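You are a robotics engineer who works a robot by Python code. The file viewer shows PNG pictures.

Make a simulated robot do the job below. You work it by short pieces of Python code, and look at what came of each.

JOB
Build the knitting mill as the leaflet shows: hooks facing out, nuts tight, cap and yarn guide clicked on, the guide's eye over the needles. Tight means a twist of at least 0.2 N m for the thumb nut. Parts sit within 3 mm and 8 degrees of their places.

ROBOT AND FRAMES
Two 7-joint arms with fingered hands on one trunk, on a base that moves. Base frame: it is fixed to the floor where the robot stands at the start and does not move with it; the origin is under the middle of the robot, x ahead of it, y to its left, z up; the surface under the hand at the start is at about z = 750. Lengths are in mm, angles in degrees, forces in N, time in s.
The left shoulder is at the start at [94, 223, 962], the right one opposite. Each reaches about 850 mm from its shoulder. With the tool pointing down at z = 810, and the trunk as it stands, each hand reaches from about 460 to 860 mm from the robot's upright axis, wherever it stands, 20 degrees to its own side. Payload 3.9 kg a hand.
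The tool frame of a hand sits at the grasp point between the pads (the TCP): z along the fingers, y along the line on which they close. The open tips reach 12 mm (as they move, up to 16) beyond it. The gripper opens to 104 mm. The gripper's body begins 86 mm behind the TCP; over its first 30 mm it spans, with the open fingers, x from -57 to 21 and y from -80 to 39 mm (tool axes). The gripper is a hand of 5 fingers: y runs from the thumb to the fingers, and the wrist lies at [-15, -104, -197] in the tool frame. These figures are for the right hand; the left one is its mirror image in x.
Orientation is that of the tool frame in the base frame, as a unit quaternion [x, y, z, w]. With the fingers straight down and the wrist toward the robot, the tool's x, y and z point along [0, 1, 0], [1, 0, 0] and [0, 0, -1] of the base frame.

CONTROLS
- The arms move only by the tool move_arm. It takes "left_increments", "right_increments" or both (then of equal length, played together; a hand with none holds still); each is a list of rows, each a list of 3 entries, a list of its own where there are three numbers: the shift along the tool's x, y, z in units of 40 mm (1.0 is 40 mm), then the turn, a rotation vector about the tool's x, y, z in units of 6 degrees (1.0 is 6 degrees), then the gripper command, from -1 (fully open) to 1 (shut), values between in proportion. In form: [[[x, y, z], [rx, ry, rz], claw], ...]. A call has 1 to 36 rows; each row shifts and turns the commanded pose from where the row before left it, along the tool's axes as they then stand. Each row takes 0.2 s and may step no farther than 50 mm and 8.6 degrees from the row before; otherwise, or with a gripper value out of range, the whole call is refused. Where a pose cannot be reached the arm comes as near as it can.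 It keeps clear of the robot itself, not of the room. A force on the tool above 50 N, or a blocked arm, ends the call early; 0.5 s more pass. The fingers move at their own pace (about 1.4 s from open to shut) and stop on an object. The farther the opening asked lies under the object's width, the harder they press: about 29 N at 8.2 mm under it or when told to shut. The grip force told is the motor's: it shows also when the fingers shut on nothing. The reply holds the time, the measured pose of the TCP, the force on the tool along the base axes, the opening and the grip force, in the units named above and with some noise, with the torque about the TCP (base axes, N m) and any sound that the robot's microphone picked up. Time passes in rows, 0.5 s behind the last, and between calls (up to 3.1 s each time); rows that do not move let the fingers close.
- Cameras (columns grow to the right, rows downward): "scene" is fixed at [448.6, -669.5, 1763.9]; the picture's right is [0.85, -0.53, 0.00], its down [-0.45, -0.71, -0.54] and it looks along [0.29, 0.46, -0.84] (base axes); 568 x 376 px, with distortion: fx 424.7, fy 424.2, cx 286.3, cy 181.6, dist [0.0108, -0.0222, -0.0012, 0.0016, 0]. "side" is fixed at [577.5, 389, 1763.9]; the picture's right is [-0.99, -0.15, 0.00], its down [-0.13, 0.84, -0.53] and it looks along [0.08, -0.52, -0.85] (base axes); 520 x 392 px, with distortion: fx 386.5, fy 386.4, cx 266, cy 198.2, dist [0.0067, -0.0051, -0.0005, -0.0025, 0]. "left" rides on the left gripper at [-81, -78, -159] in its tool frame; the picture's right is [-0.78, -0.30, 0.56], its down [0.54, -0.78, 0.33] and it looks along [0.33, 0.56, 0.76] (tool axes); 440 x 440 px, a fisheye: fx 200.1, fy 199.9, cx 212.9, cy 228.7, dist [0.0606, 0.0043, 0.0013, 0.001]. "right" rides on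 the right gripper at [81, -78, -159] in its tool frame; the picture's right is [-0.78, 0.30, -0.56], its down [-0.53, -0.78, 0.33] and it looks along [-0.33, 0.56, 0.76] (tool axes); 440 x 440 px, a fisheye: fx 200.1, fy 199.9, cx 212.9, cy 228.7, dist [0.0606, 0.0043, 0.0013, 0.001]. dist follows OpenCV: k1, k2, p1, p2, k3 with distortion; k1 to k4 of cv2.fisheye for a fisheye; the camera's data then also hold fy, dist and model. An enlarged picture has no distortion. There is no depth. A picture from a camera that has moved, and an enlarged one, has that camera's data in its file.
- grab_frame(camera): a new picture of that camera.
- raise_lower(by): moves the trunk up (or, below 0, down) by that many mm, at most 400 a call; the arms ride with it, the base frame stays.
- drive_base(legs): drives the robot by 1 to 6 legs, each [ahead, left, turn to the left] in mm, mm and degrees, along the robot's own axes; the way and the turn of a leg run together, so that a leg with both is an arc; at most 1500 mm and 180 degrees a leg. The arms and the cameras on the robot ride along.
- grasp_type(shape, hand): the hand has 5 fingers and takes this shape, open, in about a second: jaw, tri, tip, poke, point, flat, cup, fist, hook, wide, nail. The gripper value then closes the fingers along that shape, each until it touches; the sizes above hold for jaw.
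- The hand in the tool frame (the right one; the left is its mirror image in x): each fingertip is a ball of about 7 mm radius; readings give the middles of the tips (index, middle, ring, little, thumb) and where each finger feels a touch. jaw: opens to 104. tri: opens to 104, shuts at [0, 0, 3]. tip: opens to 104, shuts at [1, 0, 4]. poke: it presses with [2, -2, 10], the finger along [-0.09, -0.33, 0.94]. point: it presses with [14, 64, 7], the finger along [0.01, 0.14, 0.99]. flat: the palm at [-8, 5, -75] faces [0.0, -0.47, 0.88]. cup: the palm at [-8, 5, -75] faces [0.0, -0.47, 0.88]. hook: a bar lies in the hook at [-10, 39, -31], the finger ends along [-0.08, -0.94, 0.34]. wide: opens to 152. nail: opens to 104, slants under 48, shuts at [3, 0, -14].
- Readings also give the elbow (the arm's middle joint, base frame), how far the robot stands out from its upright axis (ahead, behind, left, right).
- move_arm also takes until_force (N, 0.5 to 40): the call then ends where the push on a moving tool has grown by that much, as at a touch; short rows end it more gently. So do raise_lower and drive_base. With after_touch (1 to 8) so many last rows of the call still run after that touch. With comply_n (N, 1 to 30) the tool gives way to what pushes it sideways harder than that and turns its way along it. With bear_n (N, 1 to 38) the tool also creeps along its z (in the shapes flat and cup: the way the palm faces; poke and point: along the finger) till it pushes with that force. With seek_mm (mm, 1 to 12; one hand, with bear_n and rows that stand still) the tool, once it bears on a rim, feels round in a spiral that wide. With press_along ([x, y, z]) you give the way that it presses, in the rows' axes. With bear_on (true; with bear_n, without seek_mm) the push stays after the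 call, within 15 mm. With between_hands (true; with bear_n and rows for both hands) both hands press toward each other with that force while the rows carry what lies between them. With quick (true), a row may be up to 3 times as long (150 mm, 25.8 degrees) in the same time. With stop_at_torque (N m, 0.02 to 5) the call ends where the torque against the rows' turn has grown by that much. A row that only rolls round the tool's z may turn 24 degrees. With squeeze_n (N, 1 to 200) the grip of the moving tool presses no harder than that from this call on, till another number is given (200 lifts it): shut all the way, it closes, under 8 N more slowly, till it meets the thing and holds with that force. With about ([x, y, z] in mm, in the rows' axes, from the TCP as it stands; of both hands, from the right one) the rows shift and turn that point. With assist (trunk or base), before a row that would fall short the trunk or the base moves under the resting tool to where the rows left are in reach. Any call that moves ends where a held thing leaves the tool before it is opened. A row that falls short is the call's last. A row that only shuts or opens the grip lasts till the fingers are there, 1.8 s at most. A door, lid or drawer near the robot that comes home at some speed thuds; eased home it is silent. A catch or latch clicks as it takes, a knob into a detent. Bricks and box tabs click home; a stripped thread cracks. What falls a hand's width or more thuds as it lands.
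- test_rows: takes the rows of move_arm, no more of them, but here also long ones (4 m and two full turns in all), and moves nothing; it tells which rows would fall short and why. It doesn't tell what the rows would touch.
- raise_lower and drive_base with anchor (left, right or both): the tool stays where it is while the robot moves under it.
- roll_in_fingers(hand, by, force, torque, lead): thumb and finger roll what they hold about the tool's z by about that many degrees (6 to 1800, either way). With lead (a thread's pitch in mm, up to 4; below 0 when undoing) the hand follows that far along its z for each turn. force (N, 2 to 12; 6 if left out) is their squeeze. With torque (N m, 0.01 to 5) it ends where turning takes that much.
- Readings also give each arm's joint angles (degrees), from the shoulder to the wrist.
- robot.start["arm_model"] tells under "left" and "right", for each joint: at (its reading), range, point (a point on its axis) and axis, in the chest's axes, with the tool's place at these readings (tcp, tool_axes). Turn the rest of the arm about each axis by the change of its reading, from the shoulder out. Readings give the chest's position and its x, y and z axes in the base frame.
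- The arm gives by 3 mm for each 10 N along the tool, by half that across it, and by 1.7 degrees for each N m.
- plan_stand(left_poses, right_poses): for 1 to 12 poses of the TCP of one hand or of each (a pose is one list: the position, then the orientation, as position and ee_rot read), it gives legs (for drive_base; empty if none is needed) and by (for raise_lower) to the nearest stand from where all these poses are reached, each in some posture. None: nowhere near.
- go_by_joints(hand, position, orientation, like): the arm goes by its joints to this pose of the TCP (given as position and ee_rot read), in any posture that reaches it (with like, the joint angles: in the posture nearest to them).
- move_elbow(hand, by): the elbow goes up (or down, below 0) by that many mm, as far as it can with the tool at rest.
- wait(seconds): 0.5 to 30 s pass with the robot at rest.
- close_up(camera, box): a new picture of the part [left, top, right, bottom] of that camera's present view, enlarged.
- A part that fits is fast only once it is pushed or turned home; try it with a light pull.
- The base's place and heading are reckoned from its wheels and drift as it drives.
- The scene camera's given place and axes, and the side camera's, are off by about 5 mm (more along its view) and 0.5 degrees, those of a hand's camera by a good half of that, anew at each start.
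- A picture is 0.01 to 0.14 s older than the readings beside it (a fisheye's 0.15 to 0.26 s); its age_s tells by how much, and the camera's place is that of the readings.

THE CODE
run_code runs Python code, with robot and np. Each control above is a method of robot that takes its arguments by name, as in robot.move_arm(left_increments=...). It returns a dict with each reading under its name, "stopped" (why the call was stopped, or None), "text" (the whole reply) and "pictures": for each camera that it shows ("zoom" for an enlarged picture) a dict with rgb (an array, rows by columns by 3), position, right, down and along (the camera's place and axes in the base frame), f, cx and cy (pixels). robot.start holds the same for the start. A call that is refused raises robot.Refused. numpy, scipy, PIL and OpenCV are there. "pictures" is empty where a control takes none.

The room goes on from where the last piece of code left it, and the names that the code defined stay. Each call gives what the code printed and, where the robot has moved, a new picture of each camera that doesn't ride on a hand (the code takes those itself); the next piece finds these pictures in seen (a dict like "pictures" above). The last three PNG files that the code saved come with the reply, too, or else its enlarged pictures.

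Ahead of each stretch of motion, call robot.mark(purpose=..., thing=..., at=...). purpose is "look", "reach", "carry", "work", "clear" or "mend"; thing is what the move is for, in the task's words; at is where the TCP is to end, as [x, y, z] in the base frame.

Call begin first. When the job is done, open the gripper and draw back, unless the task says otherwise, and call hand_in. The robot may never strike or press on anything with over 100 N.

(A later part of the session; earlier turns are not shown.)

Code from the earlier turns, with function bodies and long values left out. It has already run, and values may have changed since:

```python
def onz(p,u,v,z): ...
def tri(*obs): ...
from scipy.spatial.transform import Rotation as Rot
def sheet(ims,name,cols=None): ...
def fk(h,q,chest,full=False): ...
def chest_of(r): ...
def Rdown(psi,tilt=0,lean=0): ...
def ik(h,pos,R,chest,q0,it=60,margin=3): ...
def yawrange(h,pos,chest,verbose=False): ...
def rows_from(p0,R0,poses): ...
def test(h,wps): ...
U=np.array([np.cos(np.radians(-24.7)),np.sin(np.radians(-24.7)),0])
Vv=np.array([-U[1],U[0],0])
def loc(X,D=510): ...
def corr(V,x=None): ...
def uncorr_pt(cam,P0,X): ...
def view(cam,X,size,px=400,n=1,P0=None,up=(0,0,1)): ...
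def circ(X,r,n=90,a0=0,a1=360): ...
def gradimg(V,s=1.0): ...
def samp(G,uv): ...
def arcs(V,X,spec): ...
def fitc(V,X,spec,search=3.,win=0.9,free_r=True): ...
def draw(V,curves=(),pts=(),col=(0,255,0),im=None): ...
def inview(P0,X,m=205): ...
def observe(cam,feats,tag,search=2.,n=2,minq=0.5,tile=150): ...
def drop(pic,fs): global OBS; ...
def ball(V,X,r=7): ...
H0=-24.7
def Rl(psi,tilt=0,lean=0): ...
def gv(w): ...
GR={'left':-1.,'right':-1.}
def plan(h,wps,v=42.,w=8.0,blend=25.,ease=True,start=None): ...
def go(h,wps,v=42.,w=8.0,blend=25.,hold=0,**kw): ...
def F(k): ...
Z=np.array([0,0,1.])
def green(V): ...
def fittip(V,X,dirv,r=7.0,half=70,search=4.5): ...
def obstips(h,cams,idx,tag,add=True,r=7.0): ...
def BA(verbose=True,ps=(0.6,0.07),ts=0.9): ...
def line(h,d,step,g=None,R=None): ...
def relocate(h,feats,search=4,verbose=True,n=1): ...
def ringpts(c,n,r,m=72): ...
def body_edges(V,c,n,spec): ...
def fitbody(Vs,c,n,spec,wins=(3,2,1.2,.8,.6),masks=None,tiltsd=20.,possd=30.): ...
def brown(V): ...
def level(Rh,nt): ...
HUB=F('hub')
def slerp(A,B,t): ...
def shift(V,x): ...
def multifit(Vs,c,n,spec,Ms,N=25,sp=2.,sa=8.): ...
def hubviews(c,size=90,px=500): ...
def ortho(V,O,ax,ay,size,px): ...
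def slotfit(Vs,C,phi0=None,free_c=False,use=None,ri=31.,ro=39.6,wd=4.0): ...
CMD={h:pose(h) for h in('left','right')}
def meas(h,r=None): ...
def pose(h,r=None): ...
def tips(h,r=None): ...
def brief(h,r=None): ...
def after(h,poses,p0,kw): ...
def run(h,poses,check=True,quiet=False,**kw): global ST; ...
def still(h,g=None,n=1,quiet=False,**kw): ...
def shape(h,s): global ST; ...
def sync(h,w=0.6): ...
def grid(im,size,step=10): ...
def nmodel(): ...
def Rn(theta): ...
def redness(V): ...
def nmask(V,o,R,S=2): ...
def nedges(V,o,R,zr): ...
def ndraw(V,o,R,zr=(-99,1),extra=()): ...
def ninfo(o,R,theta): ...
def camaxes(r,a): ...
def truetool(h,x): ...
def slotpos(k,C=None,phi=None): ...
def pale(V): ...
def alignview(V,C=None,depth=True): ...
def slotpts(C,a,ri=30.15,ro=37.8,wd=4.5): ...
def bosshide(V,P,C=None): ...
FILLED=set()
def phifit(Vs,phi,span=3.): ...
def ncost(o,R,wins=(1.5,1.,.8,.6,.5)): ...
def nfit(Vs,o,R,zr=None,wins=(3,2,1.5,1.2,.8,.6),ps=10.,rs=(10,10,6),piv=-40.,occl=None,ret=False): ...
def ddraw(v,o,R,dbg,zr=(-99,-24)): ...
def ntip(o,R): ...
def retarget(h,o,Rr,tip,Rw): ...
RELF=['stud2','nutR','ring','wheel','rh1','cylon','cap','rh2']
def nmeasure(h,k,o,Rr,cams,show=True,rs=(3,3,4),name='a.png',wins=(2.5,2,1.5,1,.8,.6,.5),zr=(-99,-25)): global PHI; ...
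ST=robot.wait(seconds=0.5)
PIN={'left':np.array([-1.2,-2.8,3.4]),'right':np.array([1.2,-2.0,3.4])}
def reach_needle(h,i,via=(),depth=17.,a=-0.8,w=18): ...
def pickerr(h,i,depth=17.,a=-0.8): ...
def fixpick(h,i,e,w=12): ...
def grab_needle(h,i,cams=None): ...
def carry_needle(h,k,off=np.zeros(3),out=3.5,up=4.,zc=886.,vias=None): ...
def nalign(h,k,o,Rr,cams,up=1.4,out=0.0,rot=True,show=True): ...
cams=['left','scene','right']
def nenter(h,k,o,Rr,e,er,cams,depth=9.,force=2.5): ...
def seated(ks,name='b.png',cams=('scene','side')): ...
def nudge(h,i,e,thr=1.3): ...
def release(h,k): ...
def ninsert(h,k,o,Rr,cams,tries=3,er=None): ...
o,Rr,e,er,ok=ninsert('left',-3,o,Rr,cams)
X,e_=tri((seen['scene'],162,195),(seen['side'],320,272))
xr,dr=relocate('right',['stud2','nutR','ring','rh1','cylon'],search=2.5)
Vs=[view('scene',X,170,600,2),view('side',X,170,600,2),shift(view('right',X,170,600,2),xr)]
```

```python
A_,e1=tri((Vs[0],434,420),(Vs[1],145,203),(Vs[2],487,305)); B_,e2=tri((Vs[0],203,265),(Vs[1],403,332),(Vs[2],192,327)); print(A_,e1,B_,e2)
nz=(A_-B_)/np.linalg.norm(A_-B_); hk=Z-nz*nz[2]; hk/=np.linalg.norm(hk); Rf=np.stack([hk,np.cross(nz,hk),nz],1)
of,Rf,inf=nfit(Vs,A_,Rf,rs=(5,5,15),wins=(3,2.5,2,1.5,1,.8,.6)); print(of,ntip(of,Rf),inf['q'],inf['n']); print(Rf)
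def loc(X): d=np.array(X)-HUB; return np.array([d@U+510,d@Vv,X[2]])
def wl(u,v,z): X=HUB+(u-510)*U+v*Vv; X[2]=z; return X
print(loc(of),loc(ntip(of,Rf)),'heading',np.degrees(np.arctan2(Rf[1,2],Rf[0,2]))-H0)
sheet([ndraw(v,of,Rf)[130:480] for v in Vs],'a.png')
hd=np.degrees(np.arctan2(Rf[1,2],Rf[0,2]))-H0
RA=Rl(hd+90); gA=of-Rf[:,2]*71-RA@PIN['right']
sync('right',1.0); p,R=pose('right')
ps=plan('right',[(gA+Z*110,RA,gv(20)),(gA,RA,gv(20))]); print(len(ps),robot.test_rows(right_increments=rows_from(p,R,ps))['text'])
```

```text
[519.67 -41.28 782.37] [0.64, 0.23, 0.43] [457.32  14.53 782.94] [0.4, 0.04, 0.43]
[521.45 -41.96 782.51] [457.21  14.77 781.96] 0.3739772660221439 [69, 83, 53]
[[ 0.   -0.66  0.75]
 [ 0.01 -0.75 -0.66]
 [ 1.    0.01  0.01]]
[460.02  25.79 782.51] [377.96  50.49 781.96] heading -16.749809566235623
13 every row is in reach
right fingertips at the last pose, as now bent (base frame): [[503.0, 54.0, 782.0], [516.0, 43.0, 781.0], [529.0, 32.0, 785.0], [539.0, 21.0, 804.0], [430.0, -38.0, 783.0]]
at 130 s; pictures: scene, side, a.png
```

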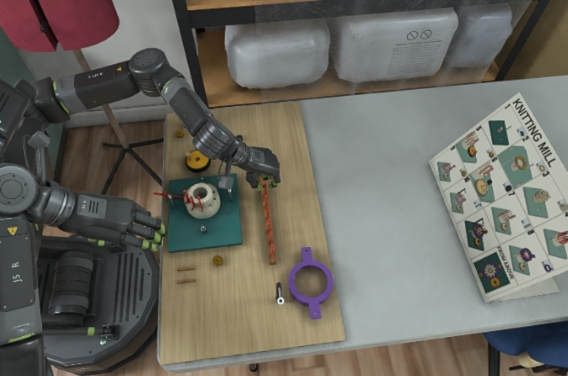

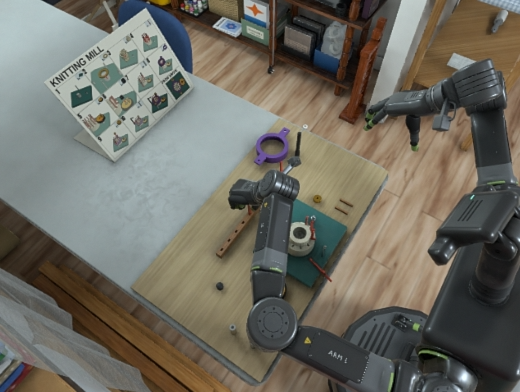

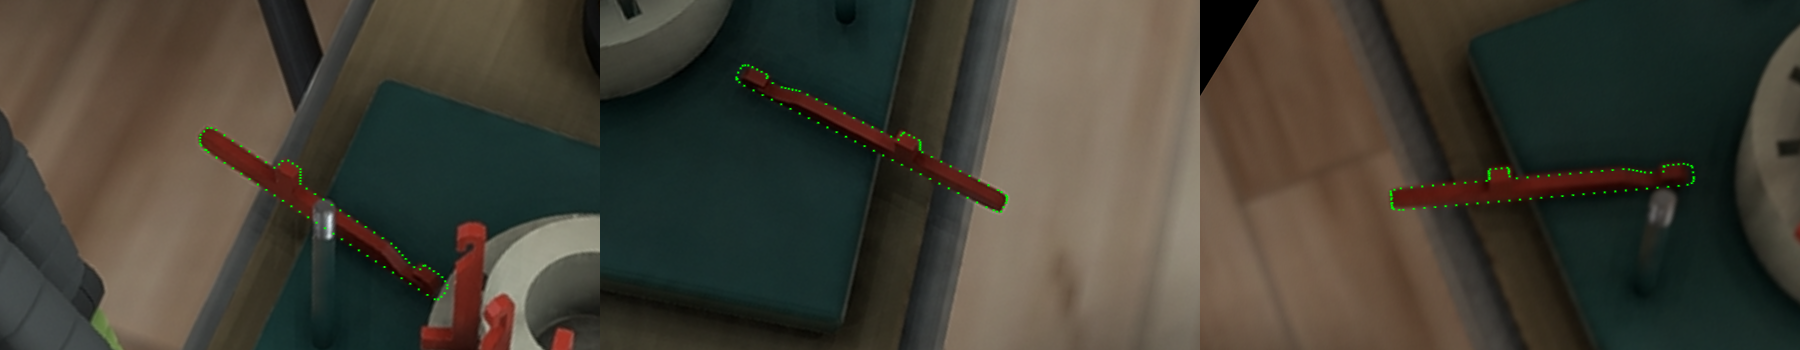

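```python
PIN['right']=np.array([1.0,-1.2,3.4]); gA=of-Rf[:,2]*71-RA@PIN['right']
robot.mark(purpose='mend',thing='needle',at=gA.tolist())
shape('right','tip')
go('right',[(gA+Z*140,RA,gv(26)),(gA+Z*22,RA,gv(22))],v=36,blend=30,hold=2)
print(ST['right_fingertips'],ST['right_elbow'])
def lying_err(h='right',show=True):
    x,dT=relocate(h,['stud2','pin','wheel','cylon','cap','sp1','sp2','nutL','ring'],search=3); pt_,Rt_=truetool(h,x); m=of-Rf[:,2]*55
    V=[shift(view(h,m,90,540,2),x),view('side',m,90,540,2),view('scene',m,90,540,2)]
    o1,R1,inf=nfit(V[:1],of,Rf,rs=(.01,.01,.01),ps=1.0); dn=o1-of; dn=dn-V[0]['along']*(dn@V[0]['along']); pt_=pt_-dn
    e=Rf.T@(pt_+Rt_@PIN[h]-of)-np.array([0,0,-71]); print('  pinch error (up,thick,along)',e,'seen off',dn,'q %.2f'%inf['q'],'true-cmd',pt_-CMD[h][0],'meas-cmd',meas(h)[0]-CMD[h][0])
    T=pt_+np.array(ST[h+'_fingertips'])[[0,4]]@Rt_.T; V[0]['position']=V[0]['position']-dn
    sheet([ndraw(v,of,Rf,extra=[ball(v,t) for t in T]) for v in V],'a.png'); return e
e=lying_err()
```

```text
right t 134.4 p [470.    4.8 807.5] psi 73.1 z [-0.2  0.1] F [-0.4, 0.7, 0.0] [0.21, -0.01, -0.14] T [0.03, -0.02, 0.01] w 19.6 gf 0.1 []
   meas-cmd [ 0.22 -0.48  0.05] [ 0.08  0.21 -0.13] rows 16
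[[0.8, 18.3, 4.2], [-9.1, -4.6, -47.1], [-25.1, -6.9, -55.3], [-35.8, -7.7, -62.1], [-0.5, -18.6, 2.6]] [303.0, -359.8, 957.6]
reloc ['cap', 'sp1', 'sp2'] [ 1.13  0.5  -1.04  0.07  0.03  0.12] at TCP [ 1.03  0.95 -1.1 ] res 0.5 cam in tool [  78.91  -78.6  -159.85] [-0.33  0.55  0.76]
  pinch error (up,thick,along) [20.56 -0.26  1.85] seen off [-0.2  -0.29 -0.12] q 0.32 true-cmd [ 1.63 -0.79 -1.44] meas-cmd [ 0.22 -0.48  0.05]
at 134 s; pictures: scene, side, a.png
```

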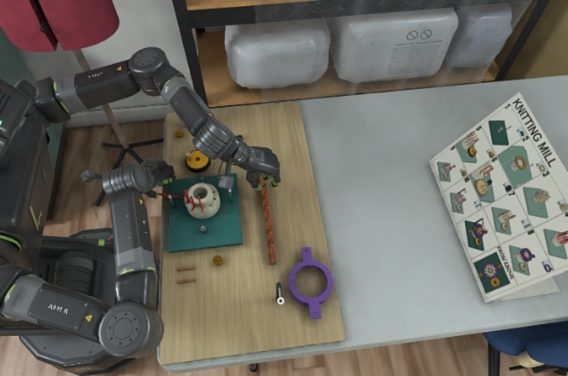

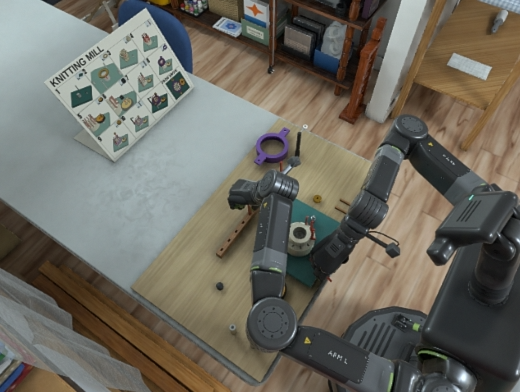

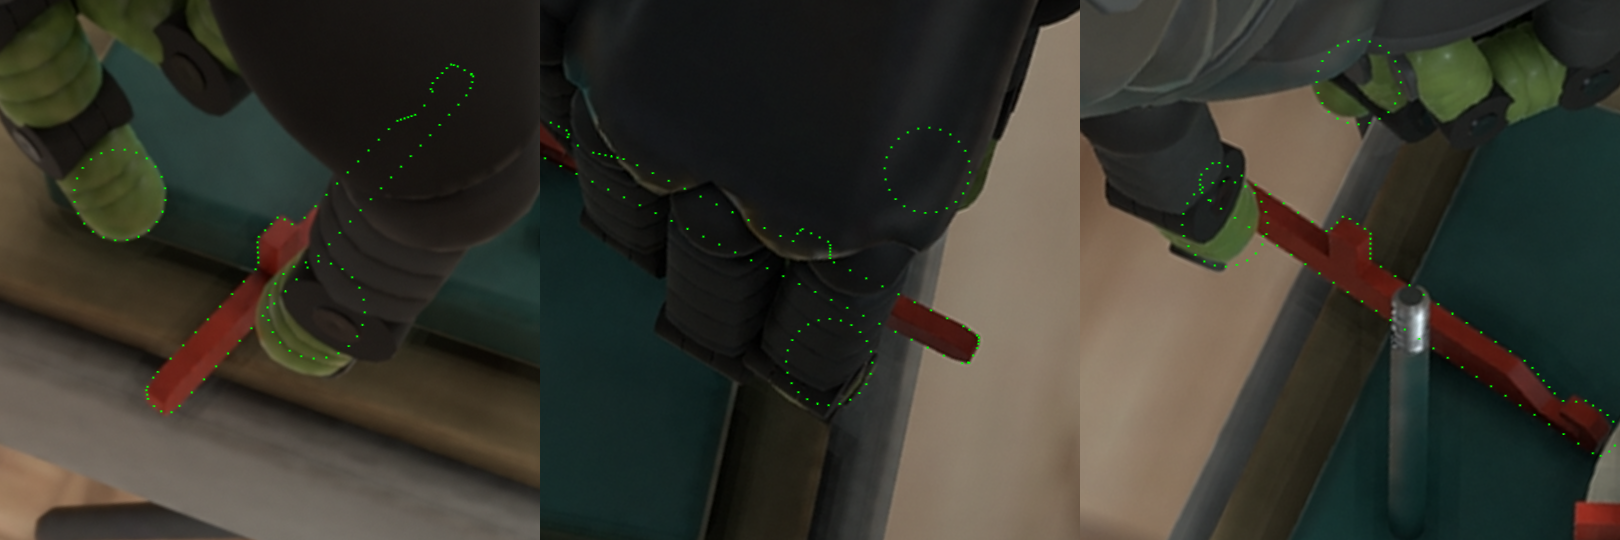

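```python
PIN['right']=np.array([0.8,0.2,3.4])
p,R=pose('right'); d=Rf@np.array([-20.4,1.6,-1.5])
go('right',[(p+d,R,gv(17))],v=10,blend=5,hold=3)
print(ST['right_fingertips']); e=lying_err()
```

```text
right t 135.7 p [466.9   5.3 787.5] psi 73.2 z [-0.3  0.1] F [0.8, 0.0, -0.1] [0.3, 0.11, 0.13] T [0.01, 0.01, 0.03] w 15.1 gf 0.0 []
   meas-cmd [-0.64  0.48  0.44] [ 0.12  0.32 -0.02] rows 6
[[-0.6, 14.7, 3.7], [-9.1, -4.6, -47.1], [-25.1, -6.9, -55.3], [-35.8, -7.7, -62.1], [0.6, -17.4, 3.1]]
reloc ['cap', 'sp1', 'sp2', 'nutL'] [-0.28  0.08  0.02  0.07 -0.01  0.13] at TCP [-0.26  0.52  0.05] res 0.4 cam in tool [  79.69  -77.07 -159.74] [-0.33  0.55  0.76]
  pinch error (up,thick,along) [ 1.19 -0.08 -0.65] seen off [-0.24 -0.34 -0.17] q 0.26 true-cmd [ 0.74  0.05 -0.43] meas-cmd [-0.64  0.48  0.44]
at 136 s; pictures: scene, side, a.png
```

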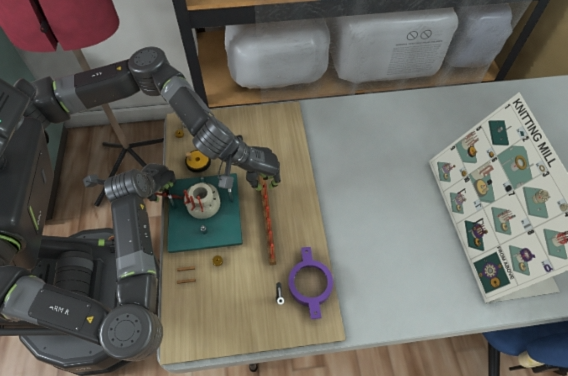

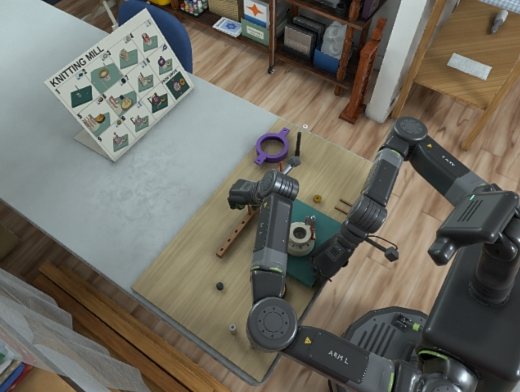

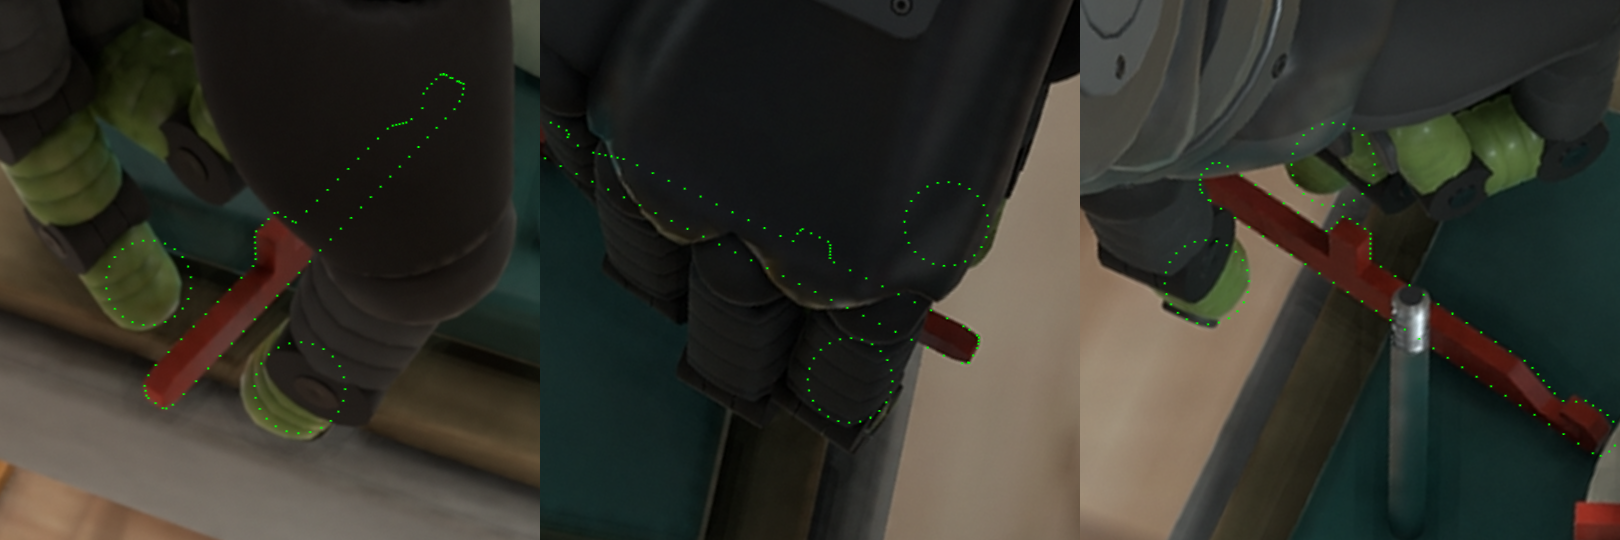

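```python
p,R=pose('right'); run('right',[(p-Z*1.6,R,gv(12))]*2,quiet=True)
still('right',1.0,1,squeeze_n=7,quiet=True); still('right',1.0,3)
print(ST['right_fingertips'])
x,dT=relocate('right',['cap','sp1','sp2','nutL'],search=3); m=of-Rf[:,2]*55
V=[shift(view('right',m,90,540,2),x),view('side',m,90,540,2),view('scene',m,90,540,2)]
sheet([ndraw(v,of,Rf) for v in V],'a.png')
```

```text
right t 138.6 p [467.1   4.6 785.7] psi 73.1 z [-0.3  0.1] F [0.5, 0.0, -0.5] [0.02, -0.05, 0.13] T [0.01, 0.02, 0.02] w 0.1 gf 7.3 ['right_touch: [[0.4, 2.2, 4.7], -, -, -, [0.7, -2.6, 3.1]]']
   meas-cmd [-0.44 -0.22  0.24] [ 0.12  0.32 -0.13] rows 3
[[2.1, 6.6, 5.5], [-8.6, -3.1, -57.3], [-25.3, -5.4, -64.5], [-37.0, -6.7, -69.9], [0.8, -7.8, 2.9]]
reloc ['cap', 'sp1', 'sp2', 'nutL'] [ 0.38 -0.36 -0.29  0.   -0.    0.08] at TCP [ 0.39 -0.2  -0.28] res 0.6 cam in tool [  80.48  -77.23 -160.64] [-0.33  0.55  0.76]
at 139 s; pictures: scene, side, a.png
```

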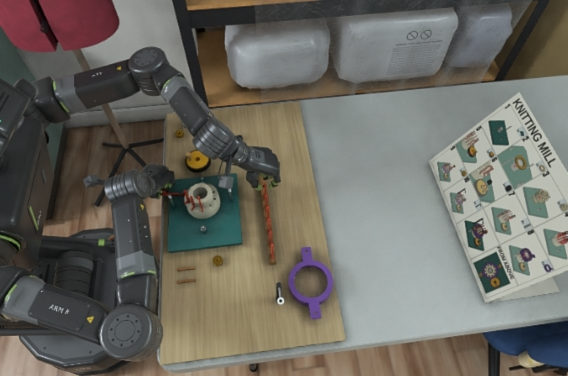

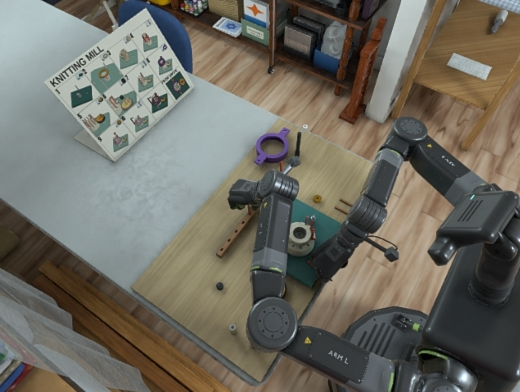

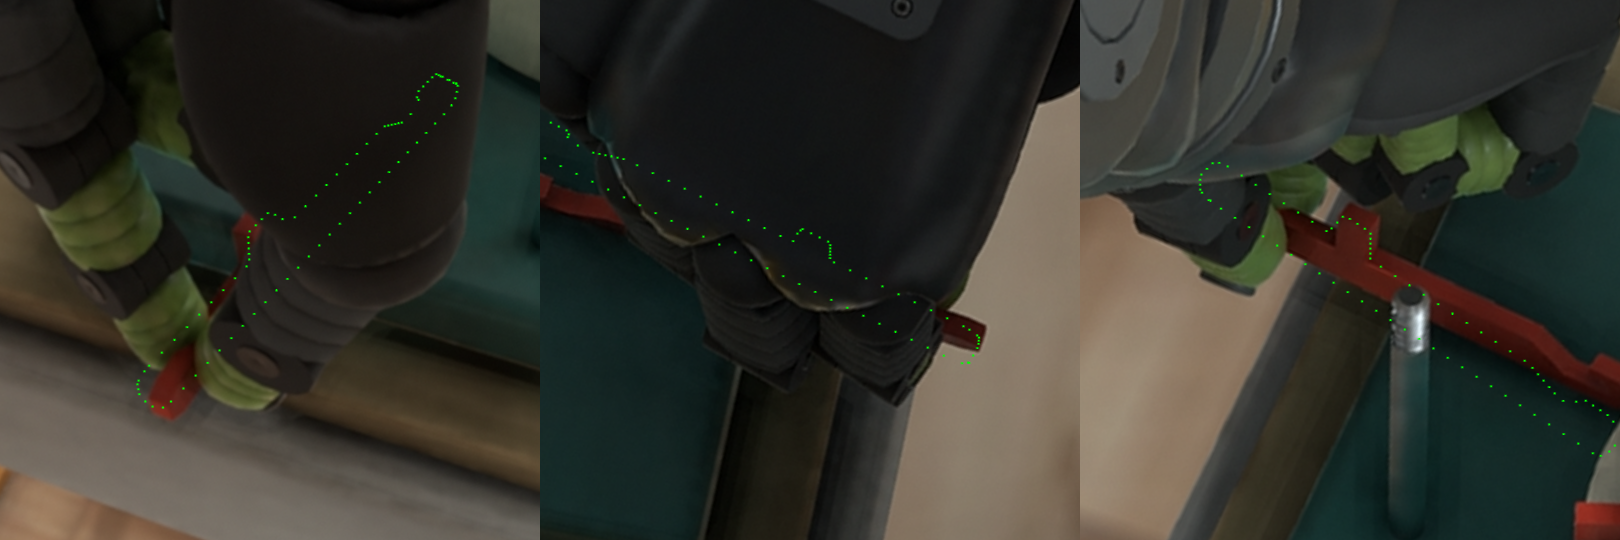

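```python
pt_,Rt_=truetool('right',x)
Rg=Rot.from_rotvec(Z*np.radians(9)).as_matrix()@Rf; og=of-Rf[:,2]*71+Rg[:,2]*71
og,Rg,inf=nfit(V,og,Rg,rs=(8,8,5),wins=(3,2.5,2,1.5,1,.8,.6)); print(inf['q'],inf['n']); INR=(Rt_.T@(og-pt_),Rt_.T@Rg); print(INR)
p,R=pose('right')
robot.mark(purpose='mend',thing='needle',at=wl(420,-150,960).tolist())
ps=line('right',[0,0,10],5); ps+=plan('right',[(p+Z*125-U*5,R,None),(wl(420,-150,960),Rl(15),None)],v=28,w=6,blend=30,start=ps[-1][:2])
run('right',ps+ps[-1:]*2)
x,dT=relocate('right',RELF,search=3); pt_,Rt_=truetool('right',x); o_=pt_+Rt_@INR[0]; R_=Rt_@INR[1]; m=o_-R_[:,2]*42
V=[shift(view('right',m,110,440,2),x),view('side',m,110,440,2),view('scene',m,110,440,2)]
sheet([ndraw(v,o_,R_) for v in V],'b.png')
e,pt_=pickerr('left',4,a=-0.5)
```

```text
0.2524167489367267 [24, 34, 62]
(array([-69.69,  10.44,   2.06]), array([[ 0.04, -0.14, -0.99],
       [ 0.13, -0.98,  0.15],
       [-0.99, -0.14, -0.02]]))
right t 143.1 p [ 411.3 -185.6  959.6] psi 15.4 z [-0.2  0.1] F [-0.2, -0.5, -0.5] [-0.1, 0.1, -0.02] T [0.02, -0.05, 0.02] w 0.1 gf 7.3 ['right_touch: [[1.8, 1.9, 4.1], -, -, -, [-0.2, -2.8, 4.4]]']
   meas-cmd [-0.33 -0.65 -0.4 ] [0.1  0.24 0.37] rows 19
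reloc ['stud2', 'nutR', 'wheel', 'rh1', 'cylon', 'cap', 'rh2'] [ 0.86  0.12 -0.7  -0.18  0.05  0.1 ] at TCP [ 0.88 -0.28 -0.45] res 4.9 cam in tool [  79.81  -78.81 -159.2 ] [-0.33  0.55  0.76]
reloc ['cap', 'rh1', 'ring'] [ 1.44  1.83  0.04  0.07 -0.15  0.01] at TCP [1.86 2.04 0.4 ] res 0.7 cam in tool [ -83.78  -80.58 -159.33] [0.34 0.56 0.76]
  pinch error (hook,thick,up) [-1.24 -0.41  0.1 ] needle seen off [-0.26 -0.19 -0.21] q 0.71 true-cmd [0.1  1.29 0.15] elbow [587.6, 205.9, 999.2]
at 143 s; pictures: scene, side, b.png, a.png
```

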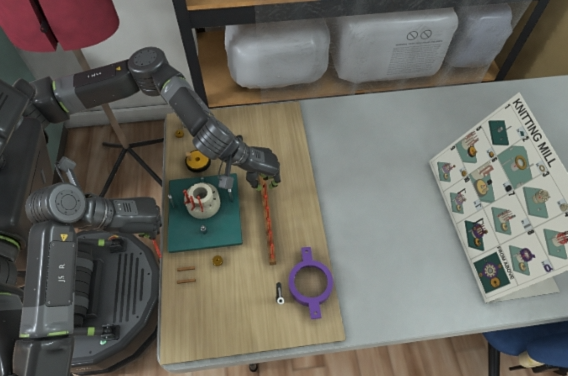

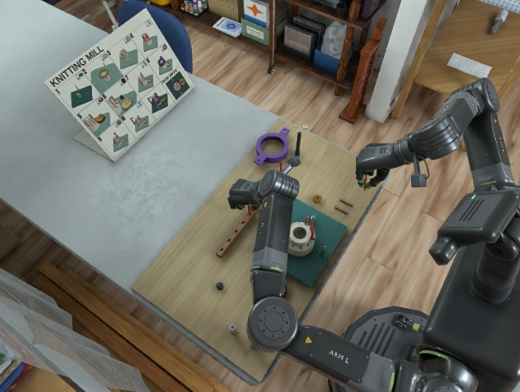

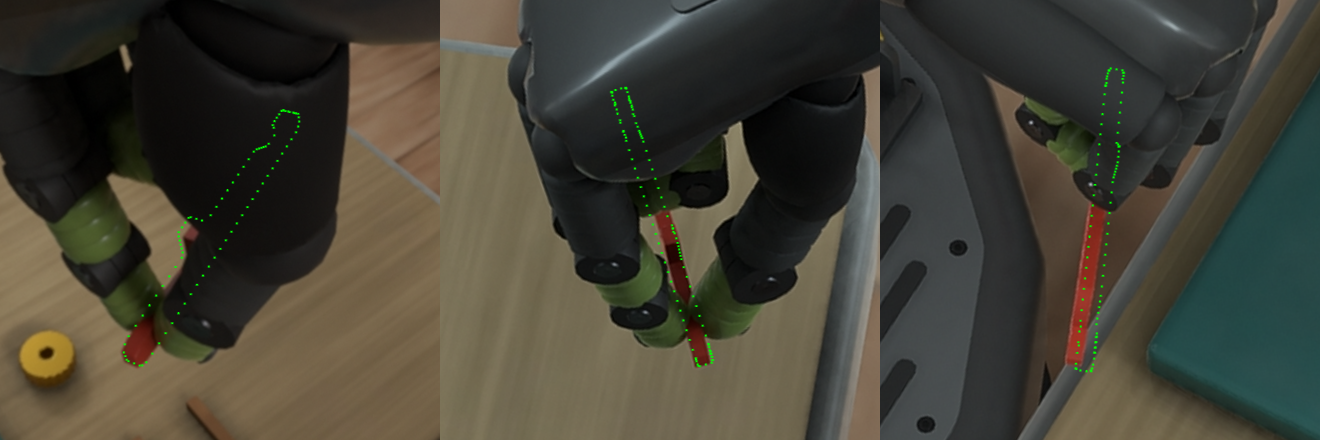

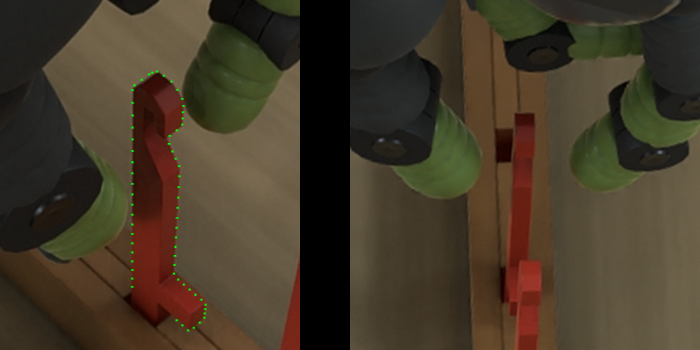

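```python
def ninsert(h,k,o,Rr,cams,tries=4,er=None):
    up=2.3; rot=True
    for t in range(tries):
        o,Rr,e,er,Vs=nalign(h,k,o,Rr,cams,up=up,out=0.2,rot=rot)
        if e[2]<-1.0 or (abs(e[1])<0.38 and abs(e[0])<1.1 and abs(er[2])<3.5 and abs(er[0])<2): break
        up=1.9; rot=max(abs(er[0]),abs(er[1]))>1.6 or abs(er[2])>2.5
        if e[2]<0.9: p,R=pose(h); run(h,[(p+Z*2,R,1.)]*3,quiet=True); o,Rr,e,er,Vs=nmeasure(h,k,o+Z*2,Rr,cams)
    else:
        print('  not aligned'); return o,Rr,e,er,False
    o,Rr,e,er,Vs=nenter(h,k,o,Rr,e,er,cams,depth=9)
    return o,Rr,e,er,e[2]<-6
def release(h,k,cams):
    p,R=pose(h); robot.mark(purpose='clear',thing='needle',at=(p+Z*25).tolist()); w=ST[h+'_gripper_width']+7.5
    run(h,[(p,R,gv(w))]*3,check=False)
    S,th=slotpos(k); o,Rr,e,er,Vs=nmeasure(h,k,S+Z*57.7,Rn(th),cams,zr=(-99,1),rs=(1,1,2),name='c.png')
    good=ST[h+'_finger_force']<1.5 and abs(e[2]+28)<2.5
    if good: FILLED.add(k)
    print('  released',good); return good
nudge('left',4,e,1.0)
off=grab_needle('left',4)
o,Rr=carry_needle('left',-3,off*0.4,up=5.)
cams=['left','right','scene']
o,Rr,e,er,Vs=nmeasure('left',-3,o,Rr,cams,rs=(3,3,6),name='b.png')
```

```text
left t 145.9 p [ 709.7 -155.6  832.4] psi -0.1 z [0.3 0.2] F [0.8, -0.4, 0.0] [0.13, 0.12, 0.12] T [-0.02, -0.02, 0.0] w 0.0 gf 8.4 ['left_touch: [[-0.7, 2.0, 3.8], -, -, -, [0.6, -2.4, 2.9]]', 'right_touch: [[2.5, 1.5, 4.1], -, -, -, [0.9, -2.1, 4.5]]']
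   meas-cmd [-1.08 -0.75  1.25] [ 0.19 -0.29 -0.05] rows 2
  in rack top [ 709.78 -155.18  845.96] tip [ 705.25 -153.07  760.41] rot(about hook,thick,up) [-3.35 -0.01 -0.8 ] q 0.50 [52, 34, 41]
  in hand top [ -1.61  -0.33 -14.65] tip [-2.18 -6.11 70.86] [-1.4, 6.1, 3.9] [-0.1, -6.8, 3.1]
left t 150.5 p [528.1 -63.  894.1] psi -105.3 z [-1.9 -3.2] F [-0.7, -0.3, 0.2] [0.04, -0.03, -0.14] T [-0.02, 0.0, -0.02] w 0.0 gf 7.6 ['left_touch: [[-1.0, 1.9, 3.9], -, -, -, [-0.5, -1.0, 2.6]]', 'right_touch: [[2.0, 2.4, 4.1], -, -, -, [2.4, -2.0, 4.1]]']
   meas-cmd [-0.6   0.53 -0.14] [-0.01 -0.29  0.28] rows 21
  elbow [601.6, 288.2, 945.9] [102.5, 27.9, -60.6, 96.9, 111.8, -83.3, -33.1]
  align left [ 0.1  -0.29 -0.44] 0.41
  tip-slot (out,tang,up) [3.09 1.06 5.14] rot [-1.63  0.16 -2.14] q 0.46 [47, 77, 29] sd [0.06 0.05 0.14 0.16 0.22 0.7 ] phi 30.75 [30.78, 30.62, 30.73]
at 151 s; pictures: scene, side, b.png
```

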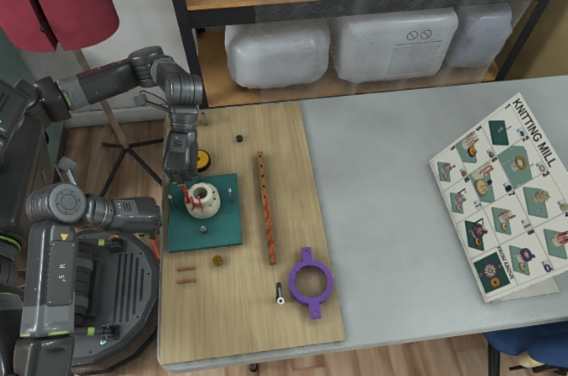

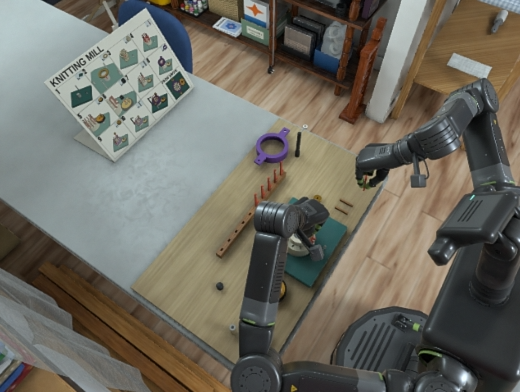

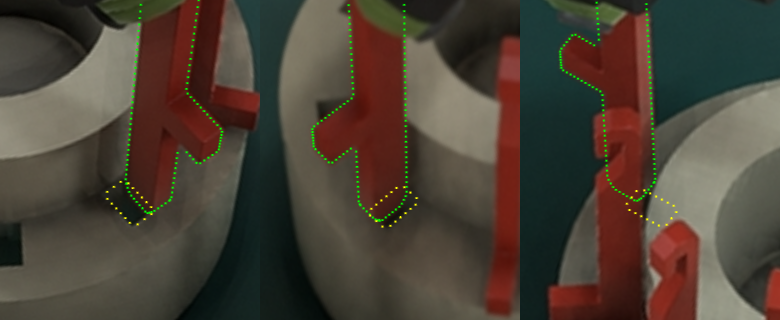

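```python
o,Rr,e,er,ok=ninsert('left',-3,o,Rr,cams); print(ok)
if ok: good=release('left',-3,cams)
```

```text
moved [-3.07 -3.14 -2.86] F [-0.63, 0.21, 0.16] 
  tip-slot (out,tang,up) [-0.26 -0.06  3.06] rot [ 0.35 -0.12 -0.32] q 0.53 [63, 81, 29] sd [0.04 0.04 0.12 0.15 0.16 0.55] phi 30.74 [30.74, 30.7, 30.74]
  enter dz -12.1 F [0.1, -0.4, 0.3] 
  align right [-0.24 -0.16 -0.09] 0.29
  tip-slot (out,tang,up) [-0.18  0.01 -9.11] rot [ 1.06 -0.27  0.27] q 0.54 [49, 63, 21] sd [0.07 0.06 0.13 0.21 0.25 0.56] phi 30.67 [30.66, 30.55, 30.73]
True
left t 155.2 p [532.9 -63.  879.4] psi -103.3 z [-3.1 -4.4] F [-0.3, -0.7, -0.1] [0.29, -0.08, -0.12] T [-0.01, 0.02, 0.03] w 5.4 gf 0.1 ['right_touch: [[2.5, 1.3, 3.8], -, -, -, [0.7, -2.6, 3.8]]']
   meas-cmd [-0.02  0.1   0.09] [ 0.04 -0.17  0.01] rows 3
  align left [-0.46 -0.38  0.38] 0.31
  align right [-0.15  0.04 -0.1 ] 0.28
  tip-slot (out,tang,up) [ -0.24   0.87 -29.41] rot [ 0.33 -0.31  1.83] q 0.37 [55, 58, 7] sd [0.1  0.1  0.14 0.16 0.15 1.02] phi 30.50 [30.32, 30.66, 30.73]
  released True
at 155 s; pictures: scene, side, a.png, c.png
```

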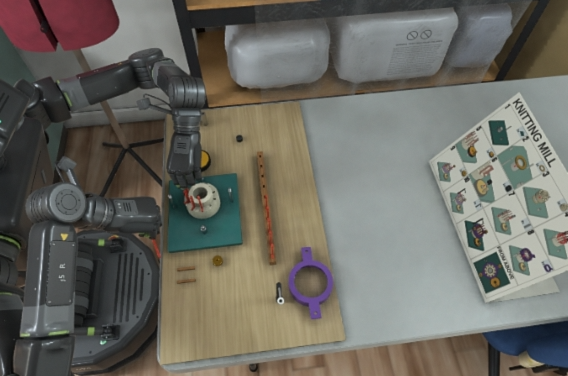

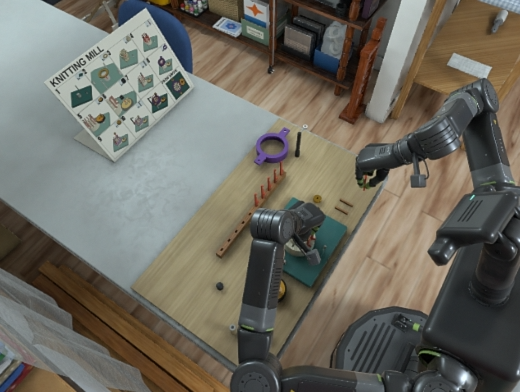

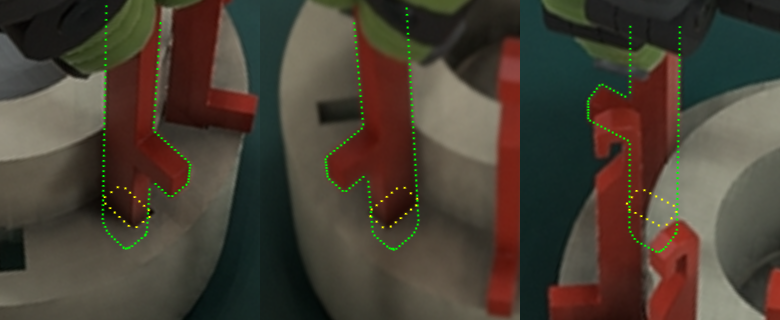

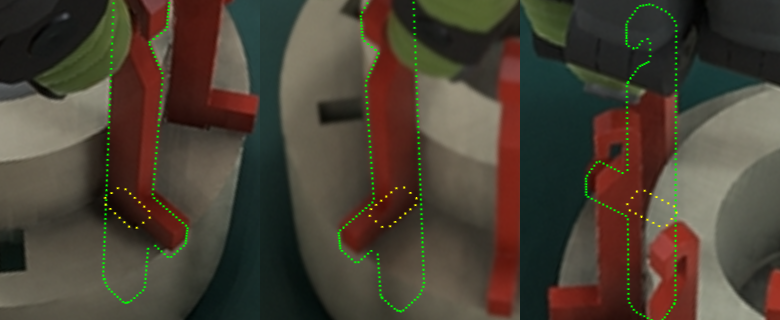

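```python
x,dT=relocate('right',['nutR','wheel','rh1','cylon','cap','stud2'],search=3); pt_,Rt_=truetool('right',x); o_=pt_+Rt_@INR[0]; R_=Rt_@INR[1]; m=o_-R_[:,2]*42
V=[shift(view('right',m,110,550,2),x),view('side',m,110,550,2),view('scene',m,110,550,2)]
o_,R_,inf=nfit(V,o_,R_,rs=(5,5,5),ps=3,wins=(4,3,2.5,2,1.5,1,.8,.6)); print(inf['q'],inf['n']); INR=(Rt_.T@(o_-pt_),Rt_.T@R_); print(INR)
sheet([ndraw(v,o_,R_)[75:475,75:475] for v in V],'b.png')
def handover(az,el,Pn):
    a=np.radians(az+H0); hz=np.array([np.cos(a),np.sin(a),0]); up=hz*np.cos(np.radians(el))+Z*np.sin(np.radians(el)); hk=Z*np.cos(np.radians(el))-hz*np.sin(np.radians(el))
    Rr=np.stack([hk,np.cross(up,hk),up],1); o=Pn+up*17
    RA=Rot.from_matrix(Rr@INR[1].T).as_matrix(); pA=o-RA@INR[0]
    RB=Rr@Rn(-90).T@Rl(0); pB=o+Rr@np.array([-0.5,0,-17])-RB@PIN['left']
    return o,Rr,pA,RA,pB,RB
def both(psL,psR):
    n=max(len(psL),len(psR))
    def pad(ps): return ps+[ps[-1]]*(n-len(ps))
    return pad(psL),pad(psR)
def hplan(az,el,Pn):
    o,Rr,pA,RA,pB,RB=handover(az,el,Pn); p,R=pose('left')
    psL=plan('left',[(p+Z*35,R,gv(12)),(pB-RB[:,2]*45+Z*10,slerp(R,RB,.9),gv(20)),(pB-RB[:,2]*32,RB,gv(20))],v=28,w=7,blend=20)
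    psR=plan('right',[(pA,RA,None)],v=18,w=6,blend=20)
    return both(psL,psR)
for az,el in((0,35),(0,45),(-20,35),(-20,45),(15,45)):
    psL,psR=hplan(az,el,wl(505,0,965))
    o,Rr,pA,RA,pB,RB=handover(az,el,wl(505,0,965)); psL=psL+[(pB,RB,0)];psR=psR+psR[-1:]
    t=robot.test_rows(left_increments=rows_from(*pose('left'),psL),right_increments=rows_from(*pose('right'),psR))['text']; print(az,el,len(psL),t.split('left fingertips')[0][:400])
```

```text
reloc ['nutR', 'wheel', 'rh1', 'cap', 'stud2'] [ 1.54  0.58 -0.89 -0.1   0.09  0.12] at TCP [ 1.48  0.44 -0.82] res 0.3 cam in tool [  80.14  -78.66 -159.3 ] [-0.33  0.55  0.76]
0.2898148752066204 [16, 127, 101]
(array([-70.08,   5.41,   0.15]), array([[ 0.07, -0.07, -1.  ],
       [ 0.12, -0.99,  0.07],
       [-0.99, -0.12, -0.06]]))
0 35 16 left hand would fall short: row 10 (row 10: joint 6 at its end (1 is at the shoulder); short by 3.0 mm and 6.0 degrees; another posture of the arm reaches the last pose; with assist the robot looks for a place from which the rows are in reach)

0 45 17 every row is in reach

-20 35 13 left hand would fall short: row 8, 9, 10, 11 (row 8: joint 6 at its end (1 is at the shoulder); short by 10.0 mm and 5.0 degrees; no clear posture reaches the last pose from here; it does with the base 100.0 mm ahead and 0.0 to the left; it does with the tool turned by [-21.0, -21.0, 0.0] degrees about the base axes; with assist the robot looks for a place from which the rows are in reach)

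-20 45 14 left hand would fall short: row 7, 8, 9 (row 7: joint 5, 6 at its end (1 is at the shoulder); short by 8.0 mm and 3.0 degrees; no clear posture reaches the last pose from here; it does with the base 100.0 mm ahead and 0.0 to the left; it does with the tool turned by [-21.0, -21.0, 0.0] degrees about the base axes; with assist the robot looks for a place from which the rows are in reach)

15 45 19 every row is in reach
at 155 s; pictures: scene, side, b.png
```

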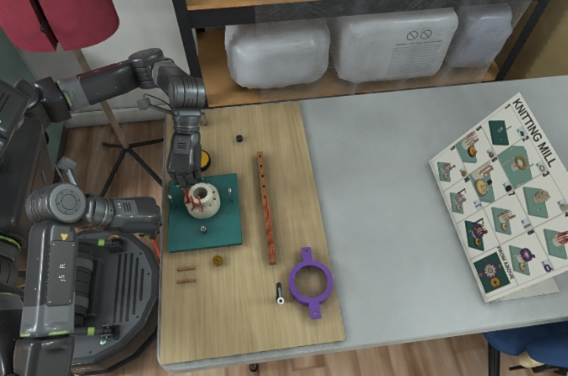

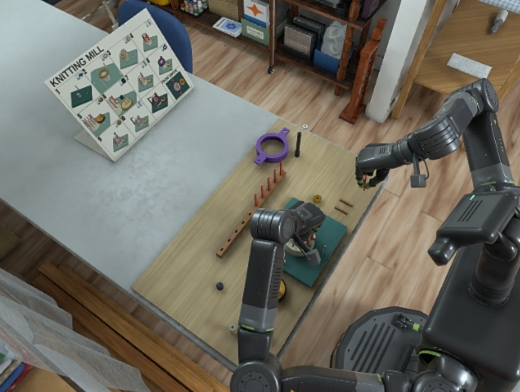

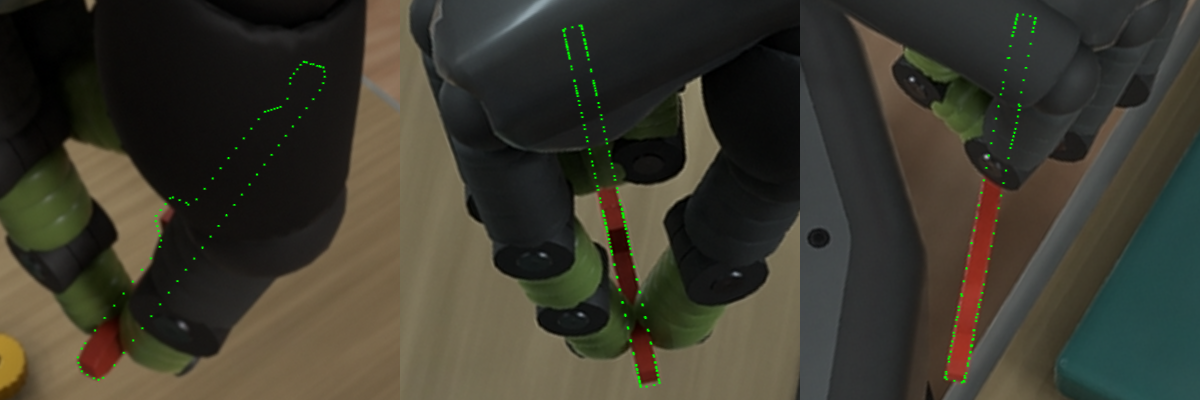

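```python
def spheres(h,p,R):
    s=1 if h=='right' else -1
    L=[(0,9,3,9),(0,-9,3,9),(0,22,-20,12),(0,32,-45,13),(0,-25,-20,13),(0,-40,-50,18),(-5,-45,-85,28),(-12,15,-52,18),(-28,12,-60,18),(-42,10,-68,16),(0,25,-85,22),(-20,20,-90,25),(-40,12,-92,20),(-15,-20,-110,42),(-15,-60,-145,45),(-15,-104,-197,55),(81,-78,-159,30),(45,-85,-165,18)]
    L=np.array(L,float); L[:,0]*=s; return p+L[:,:3]@R.T,L[:,3]
def clearance(psL,psR):
    out=[]
    for (pl,Rl_,_),(pr,Rr_,_) in zip(psL,psR):
        a,ra=spheres('left',pl,Rl_); b,rb=spheres('right',pr,Rr_); out.append((np.linalg.norm(a[:,None]-b[None],axis=2)-ra[:,None]-rb[None]).min())
    return np.array(out).round(0)
def run2(psL,psR,**kw):
    global ST
    psL,psR=both(psL,psR); a=rows_from(*pose('left'),psL); b=rows_from(*pose('right'),psR)
    t=robot.test_rows(left_increments=a,right_increments=b)['text']
    if 'every row is in reach' not in t: raise RuntimeError(t)
    pl,pr=pose('left')[0],pose('right')[0]
    ST=robot.move_arm(left_increments=a,right_increments=b,**kw); GR['left']=a[-1][2];GR['right']=b[-1][2]
    after('left',psL,pl,kw); after('right',psR,pr,kw); brief('left'); brief('right')
HO=(8,45,wl(505,0,965))
psL,psR=hplan(*HO); psR=[(*pose('right'),GR['right'])]*4+psR[:-0 or None]
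while len(psR)>1 and np.allclose(psR[-1][0],psR[-2][0]): psR=psR[:-1]
psL,psR=both(psL,psR); cl=clearance(psL,psR); print(cl)
oh,Rh_,pA,RA,pB,RB=handover(*HO); print(clearance([(pB,RB,0)],[(pA,RA,0)]))
assert cl.min()>12
robot.mark(purpose='mend',thing='needle (hand-over)',at=pB.tolist())
run2(psL+psL[-1:]*2,psR+psR[-1:]*2)
def ho_measure():
    ps_=[]; m=oh-Rh_[:,2]*30; V=[]
    for h in('left','right'):
        try: x,dT=relocate(h,['stud2','nutR','ring','wheel','rh1','cylon','cap','rh2','pin','stud1','sp1','sp2','nutL'],search=3)
        except Exception as ex_: x=np.zeros(6); print(h,'no reloc')
        ps_.append(truetool(h,x)); V.append(shift(view(h,m,110,550,2),x))
    V+=[view('scene',m,110,550,2),view('side',m,110,550,2)]
    o=ps_[1][0]+ps_[1][1]@INR[0]; Rr=ps_[1][1]@INR[1]
    o,Rr,inf=nfit(V,o,Rr,rs=(4,4,4),ps=3,wins=(4,3,2.5,2,1.5,1,.8,.6)); print('q',inf['q'],inf['n'],inf['sd'])
    pt_,Rt_=ps_[0]; e=Rr.T@(pt_+Rt_@PIN['left']-o)-np.array([-.5,0,-17]); er=np.degrees(Rot.from_matrix((Rr@Rn(-90).T@Rl(0)).T@Rt_).as_rotvec()); print('pinch error (hook,thick,up)',e,'rot',er)
    sheet([ndraw(v,o,Rr)[50:500,50:500] for v in V],'a.png'); return o,Rr,e,pt_,Rt_
o,Rr,e,pt_,Rt_=ho_measure()
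```

```text
[106. 104. 104. 108. 108. 106. 104. 104.  98.  88.  82.  78.  75.  73.  70.  67.  63.  61.  59.  57.  57.]
[35.]
left t 159.9 p [575.3 -94.5 989.7] psi -82.0 z [-38.7  11.7] F [-0.5, 0.6, -0.1] [-0.27, -0.09, 0.25] T [0.0, -0.01, -0.01] w 16.5 gf 0.0 ['right_touch: [[2.3, 1.3, 4.1], -, -, -, [0.9, -1.8, 4.2]]']
right t 159.9 p [513.5 -70.3 929.8] psi 100.0 z [38.2 -3.9] F [0.1, 0.8, -0.4] [-0.11, -0.01, 0.0] T [0.0, 0.03, -0.02] w 0.1 gf 6.9 ['right_touch: [[2.3, 1.3, 4.1], -, -, -, [0.9, -1.8, 4.2]]']
reloc ['stud2', 'wheel', 'cylon', 'rh2', 'stud1'] [-0.47 -1.1  -1.71 -0.02  0.04  0.06] at TCP [-0.52 -1.23 -1.64] res 0.6 cam in tool [ -82.05  -77.81 -160.87] [0.33 0.56 0.76]
reloc ['nutR', 'wheel', 'rh1', 'cap', 'pin', 'sp1', 'sp2', 'nutL'] [ 0.09  1.85  0.57 -0.27  0.01 -0.06] at TCP [0.12 1.42 0.37] res 2.6 cam in tool [  81.37  -76.43 -158.91] [-0.34  0.56  0.76]
q 0.2697796565360369 [32, 23, 81, 51] [0.07 0.03 0.05 0.45 0.16 0.4 ]
pinch error (hook,thick,up) [ 4.98  4.54 31.56] rot [0.52 3.98 2.09]
at 160 s; pictures: scene, side, a.png
```

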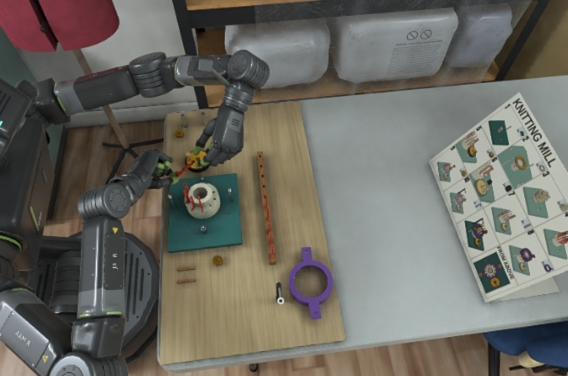

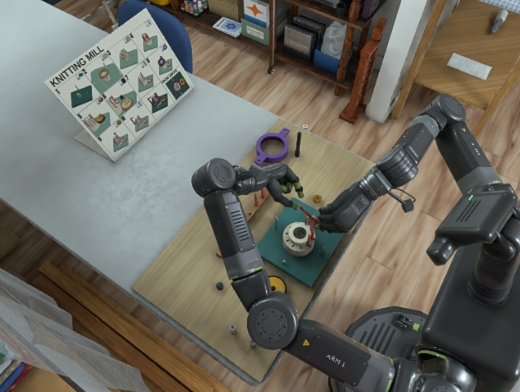

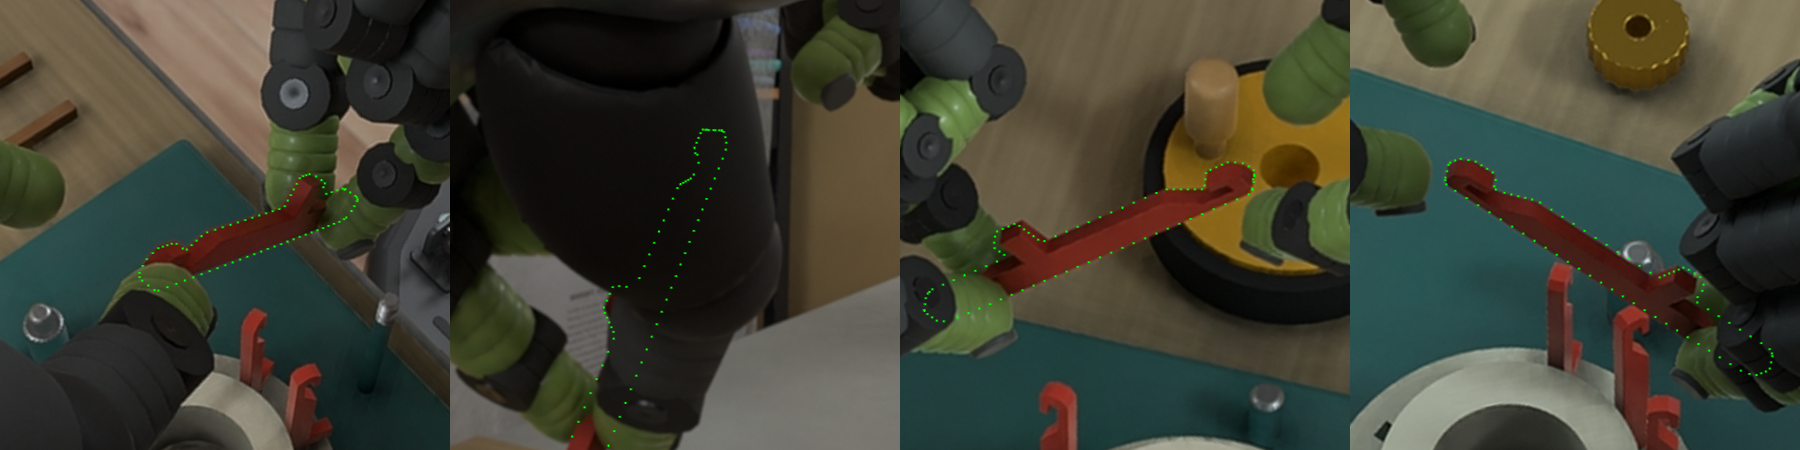

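```python
def ho_move(o,Rr,pt_,Rt_,w,via=True):
    RB=Rr@Rn(-90).T@Rl(0); pB=o+Rr@np.array([-0.5,0,-17])-RB@PIN['left']; p,R=pose('left'); D=RB@Rt_.T; pn=p+(pB-pt_); Rn_=D@R
    wp=([(pn-Rn_[:,2]*24,Rn_,gv(w))] if via else [])+[(pn,Rn_,gv(w))]
    go('left',wp,v=12,blend=6,hold=2,quiet=True)
ho_move(o,Rr,pt_,Rt_,18)
o,Rr,e,pt_,Rt_=ho_measure()
```

```text
reloc ['stud2', 'ring', 'wheel', 'rh1', 'rh2', 'stud1'] [-0.94 -0.86 -2.67  0.07 -0.26  0.01] at TCP [-0.17 -0.68 -3.09] res 2.4 cam in tool [ -83.27  -76.29 -158.35] [0.34 0.55 0.76]
reloc ['wheel', 'rh1', 'cylon', 'cap', 'pin', 'sp1', 'sp2', 'nutL'] [ 0.58  1.8   0.42 -0.13 -0.06  0.  ] at TCP [0.64 1.69 0.54] res 2.3 cam in tool [  81.41  -76.36 -159.19] [-0.34  0.55  0.76]
q 0.3130759316994479 [47, 8, 83, 83] [0.06 0.03 0.06 0.55 0.22 0.49]
pinch error (hook,thick,up) [ 0.18 -1.74 -3.11] rot [-2.94  0.32 -0.16]
at 161 s; pictures: scene, side, a.png
```

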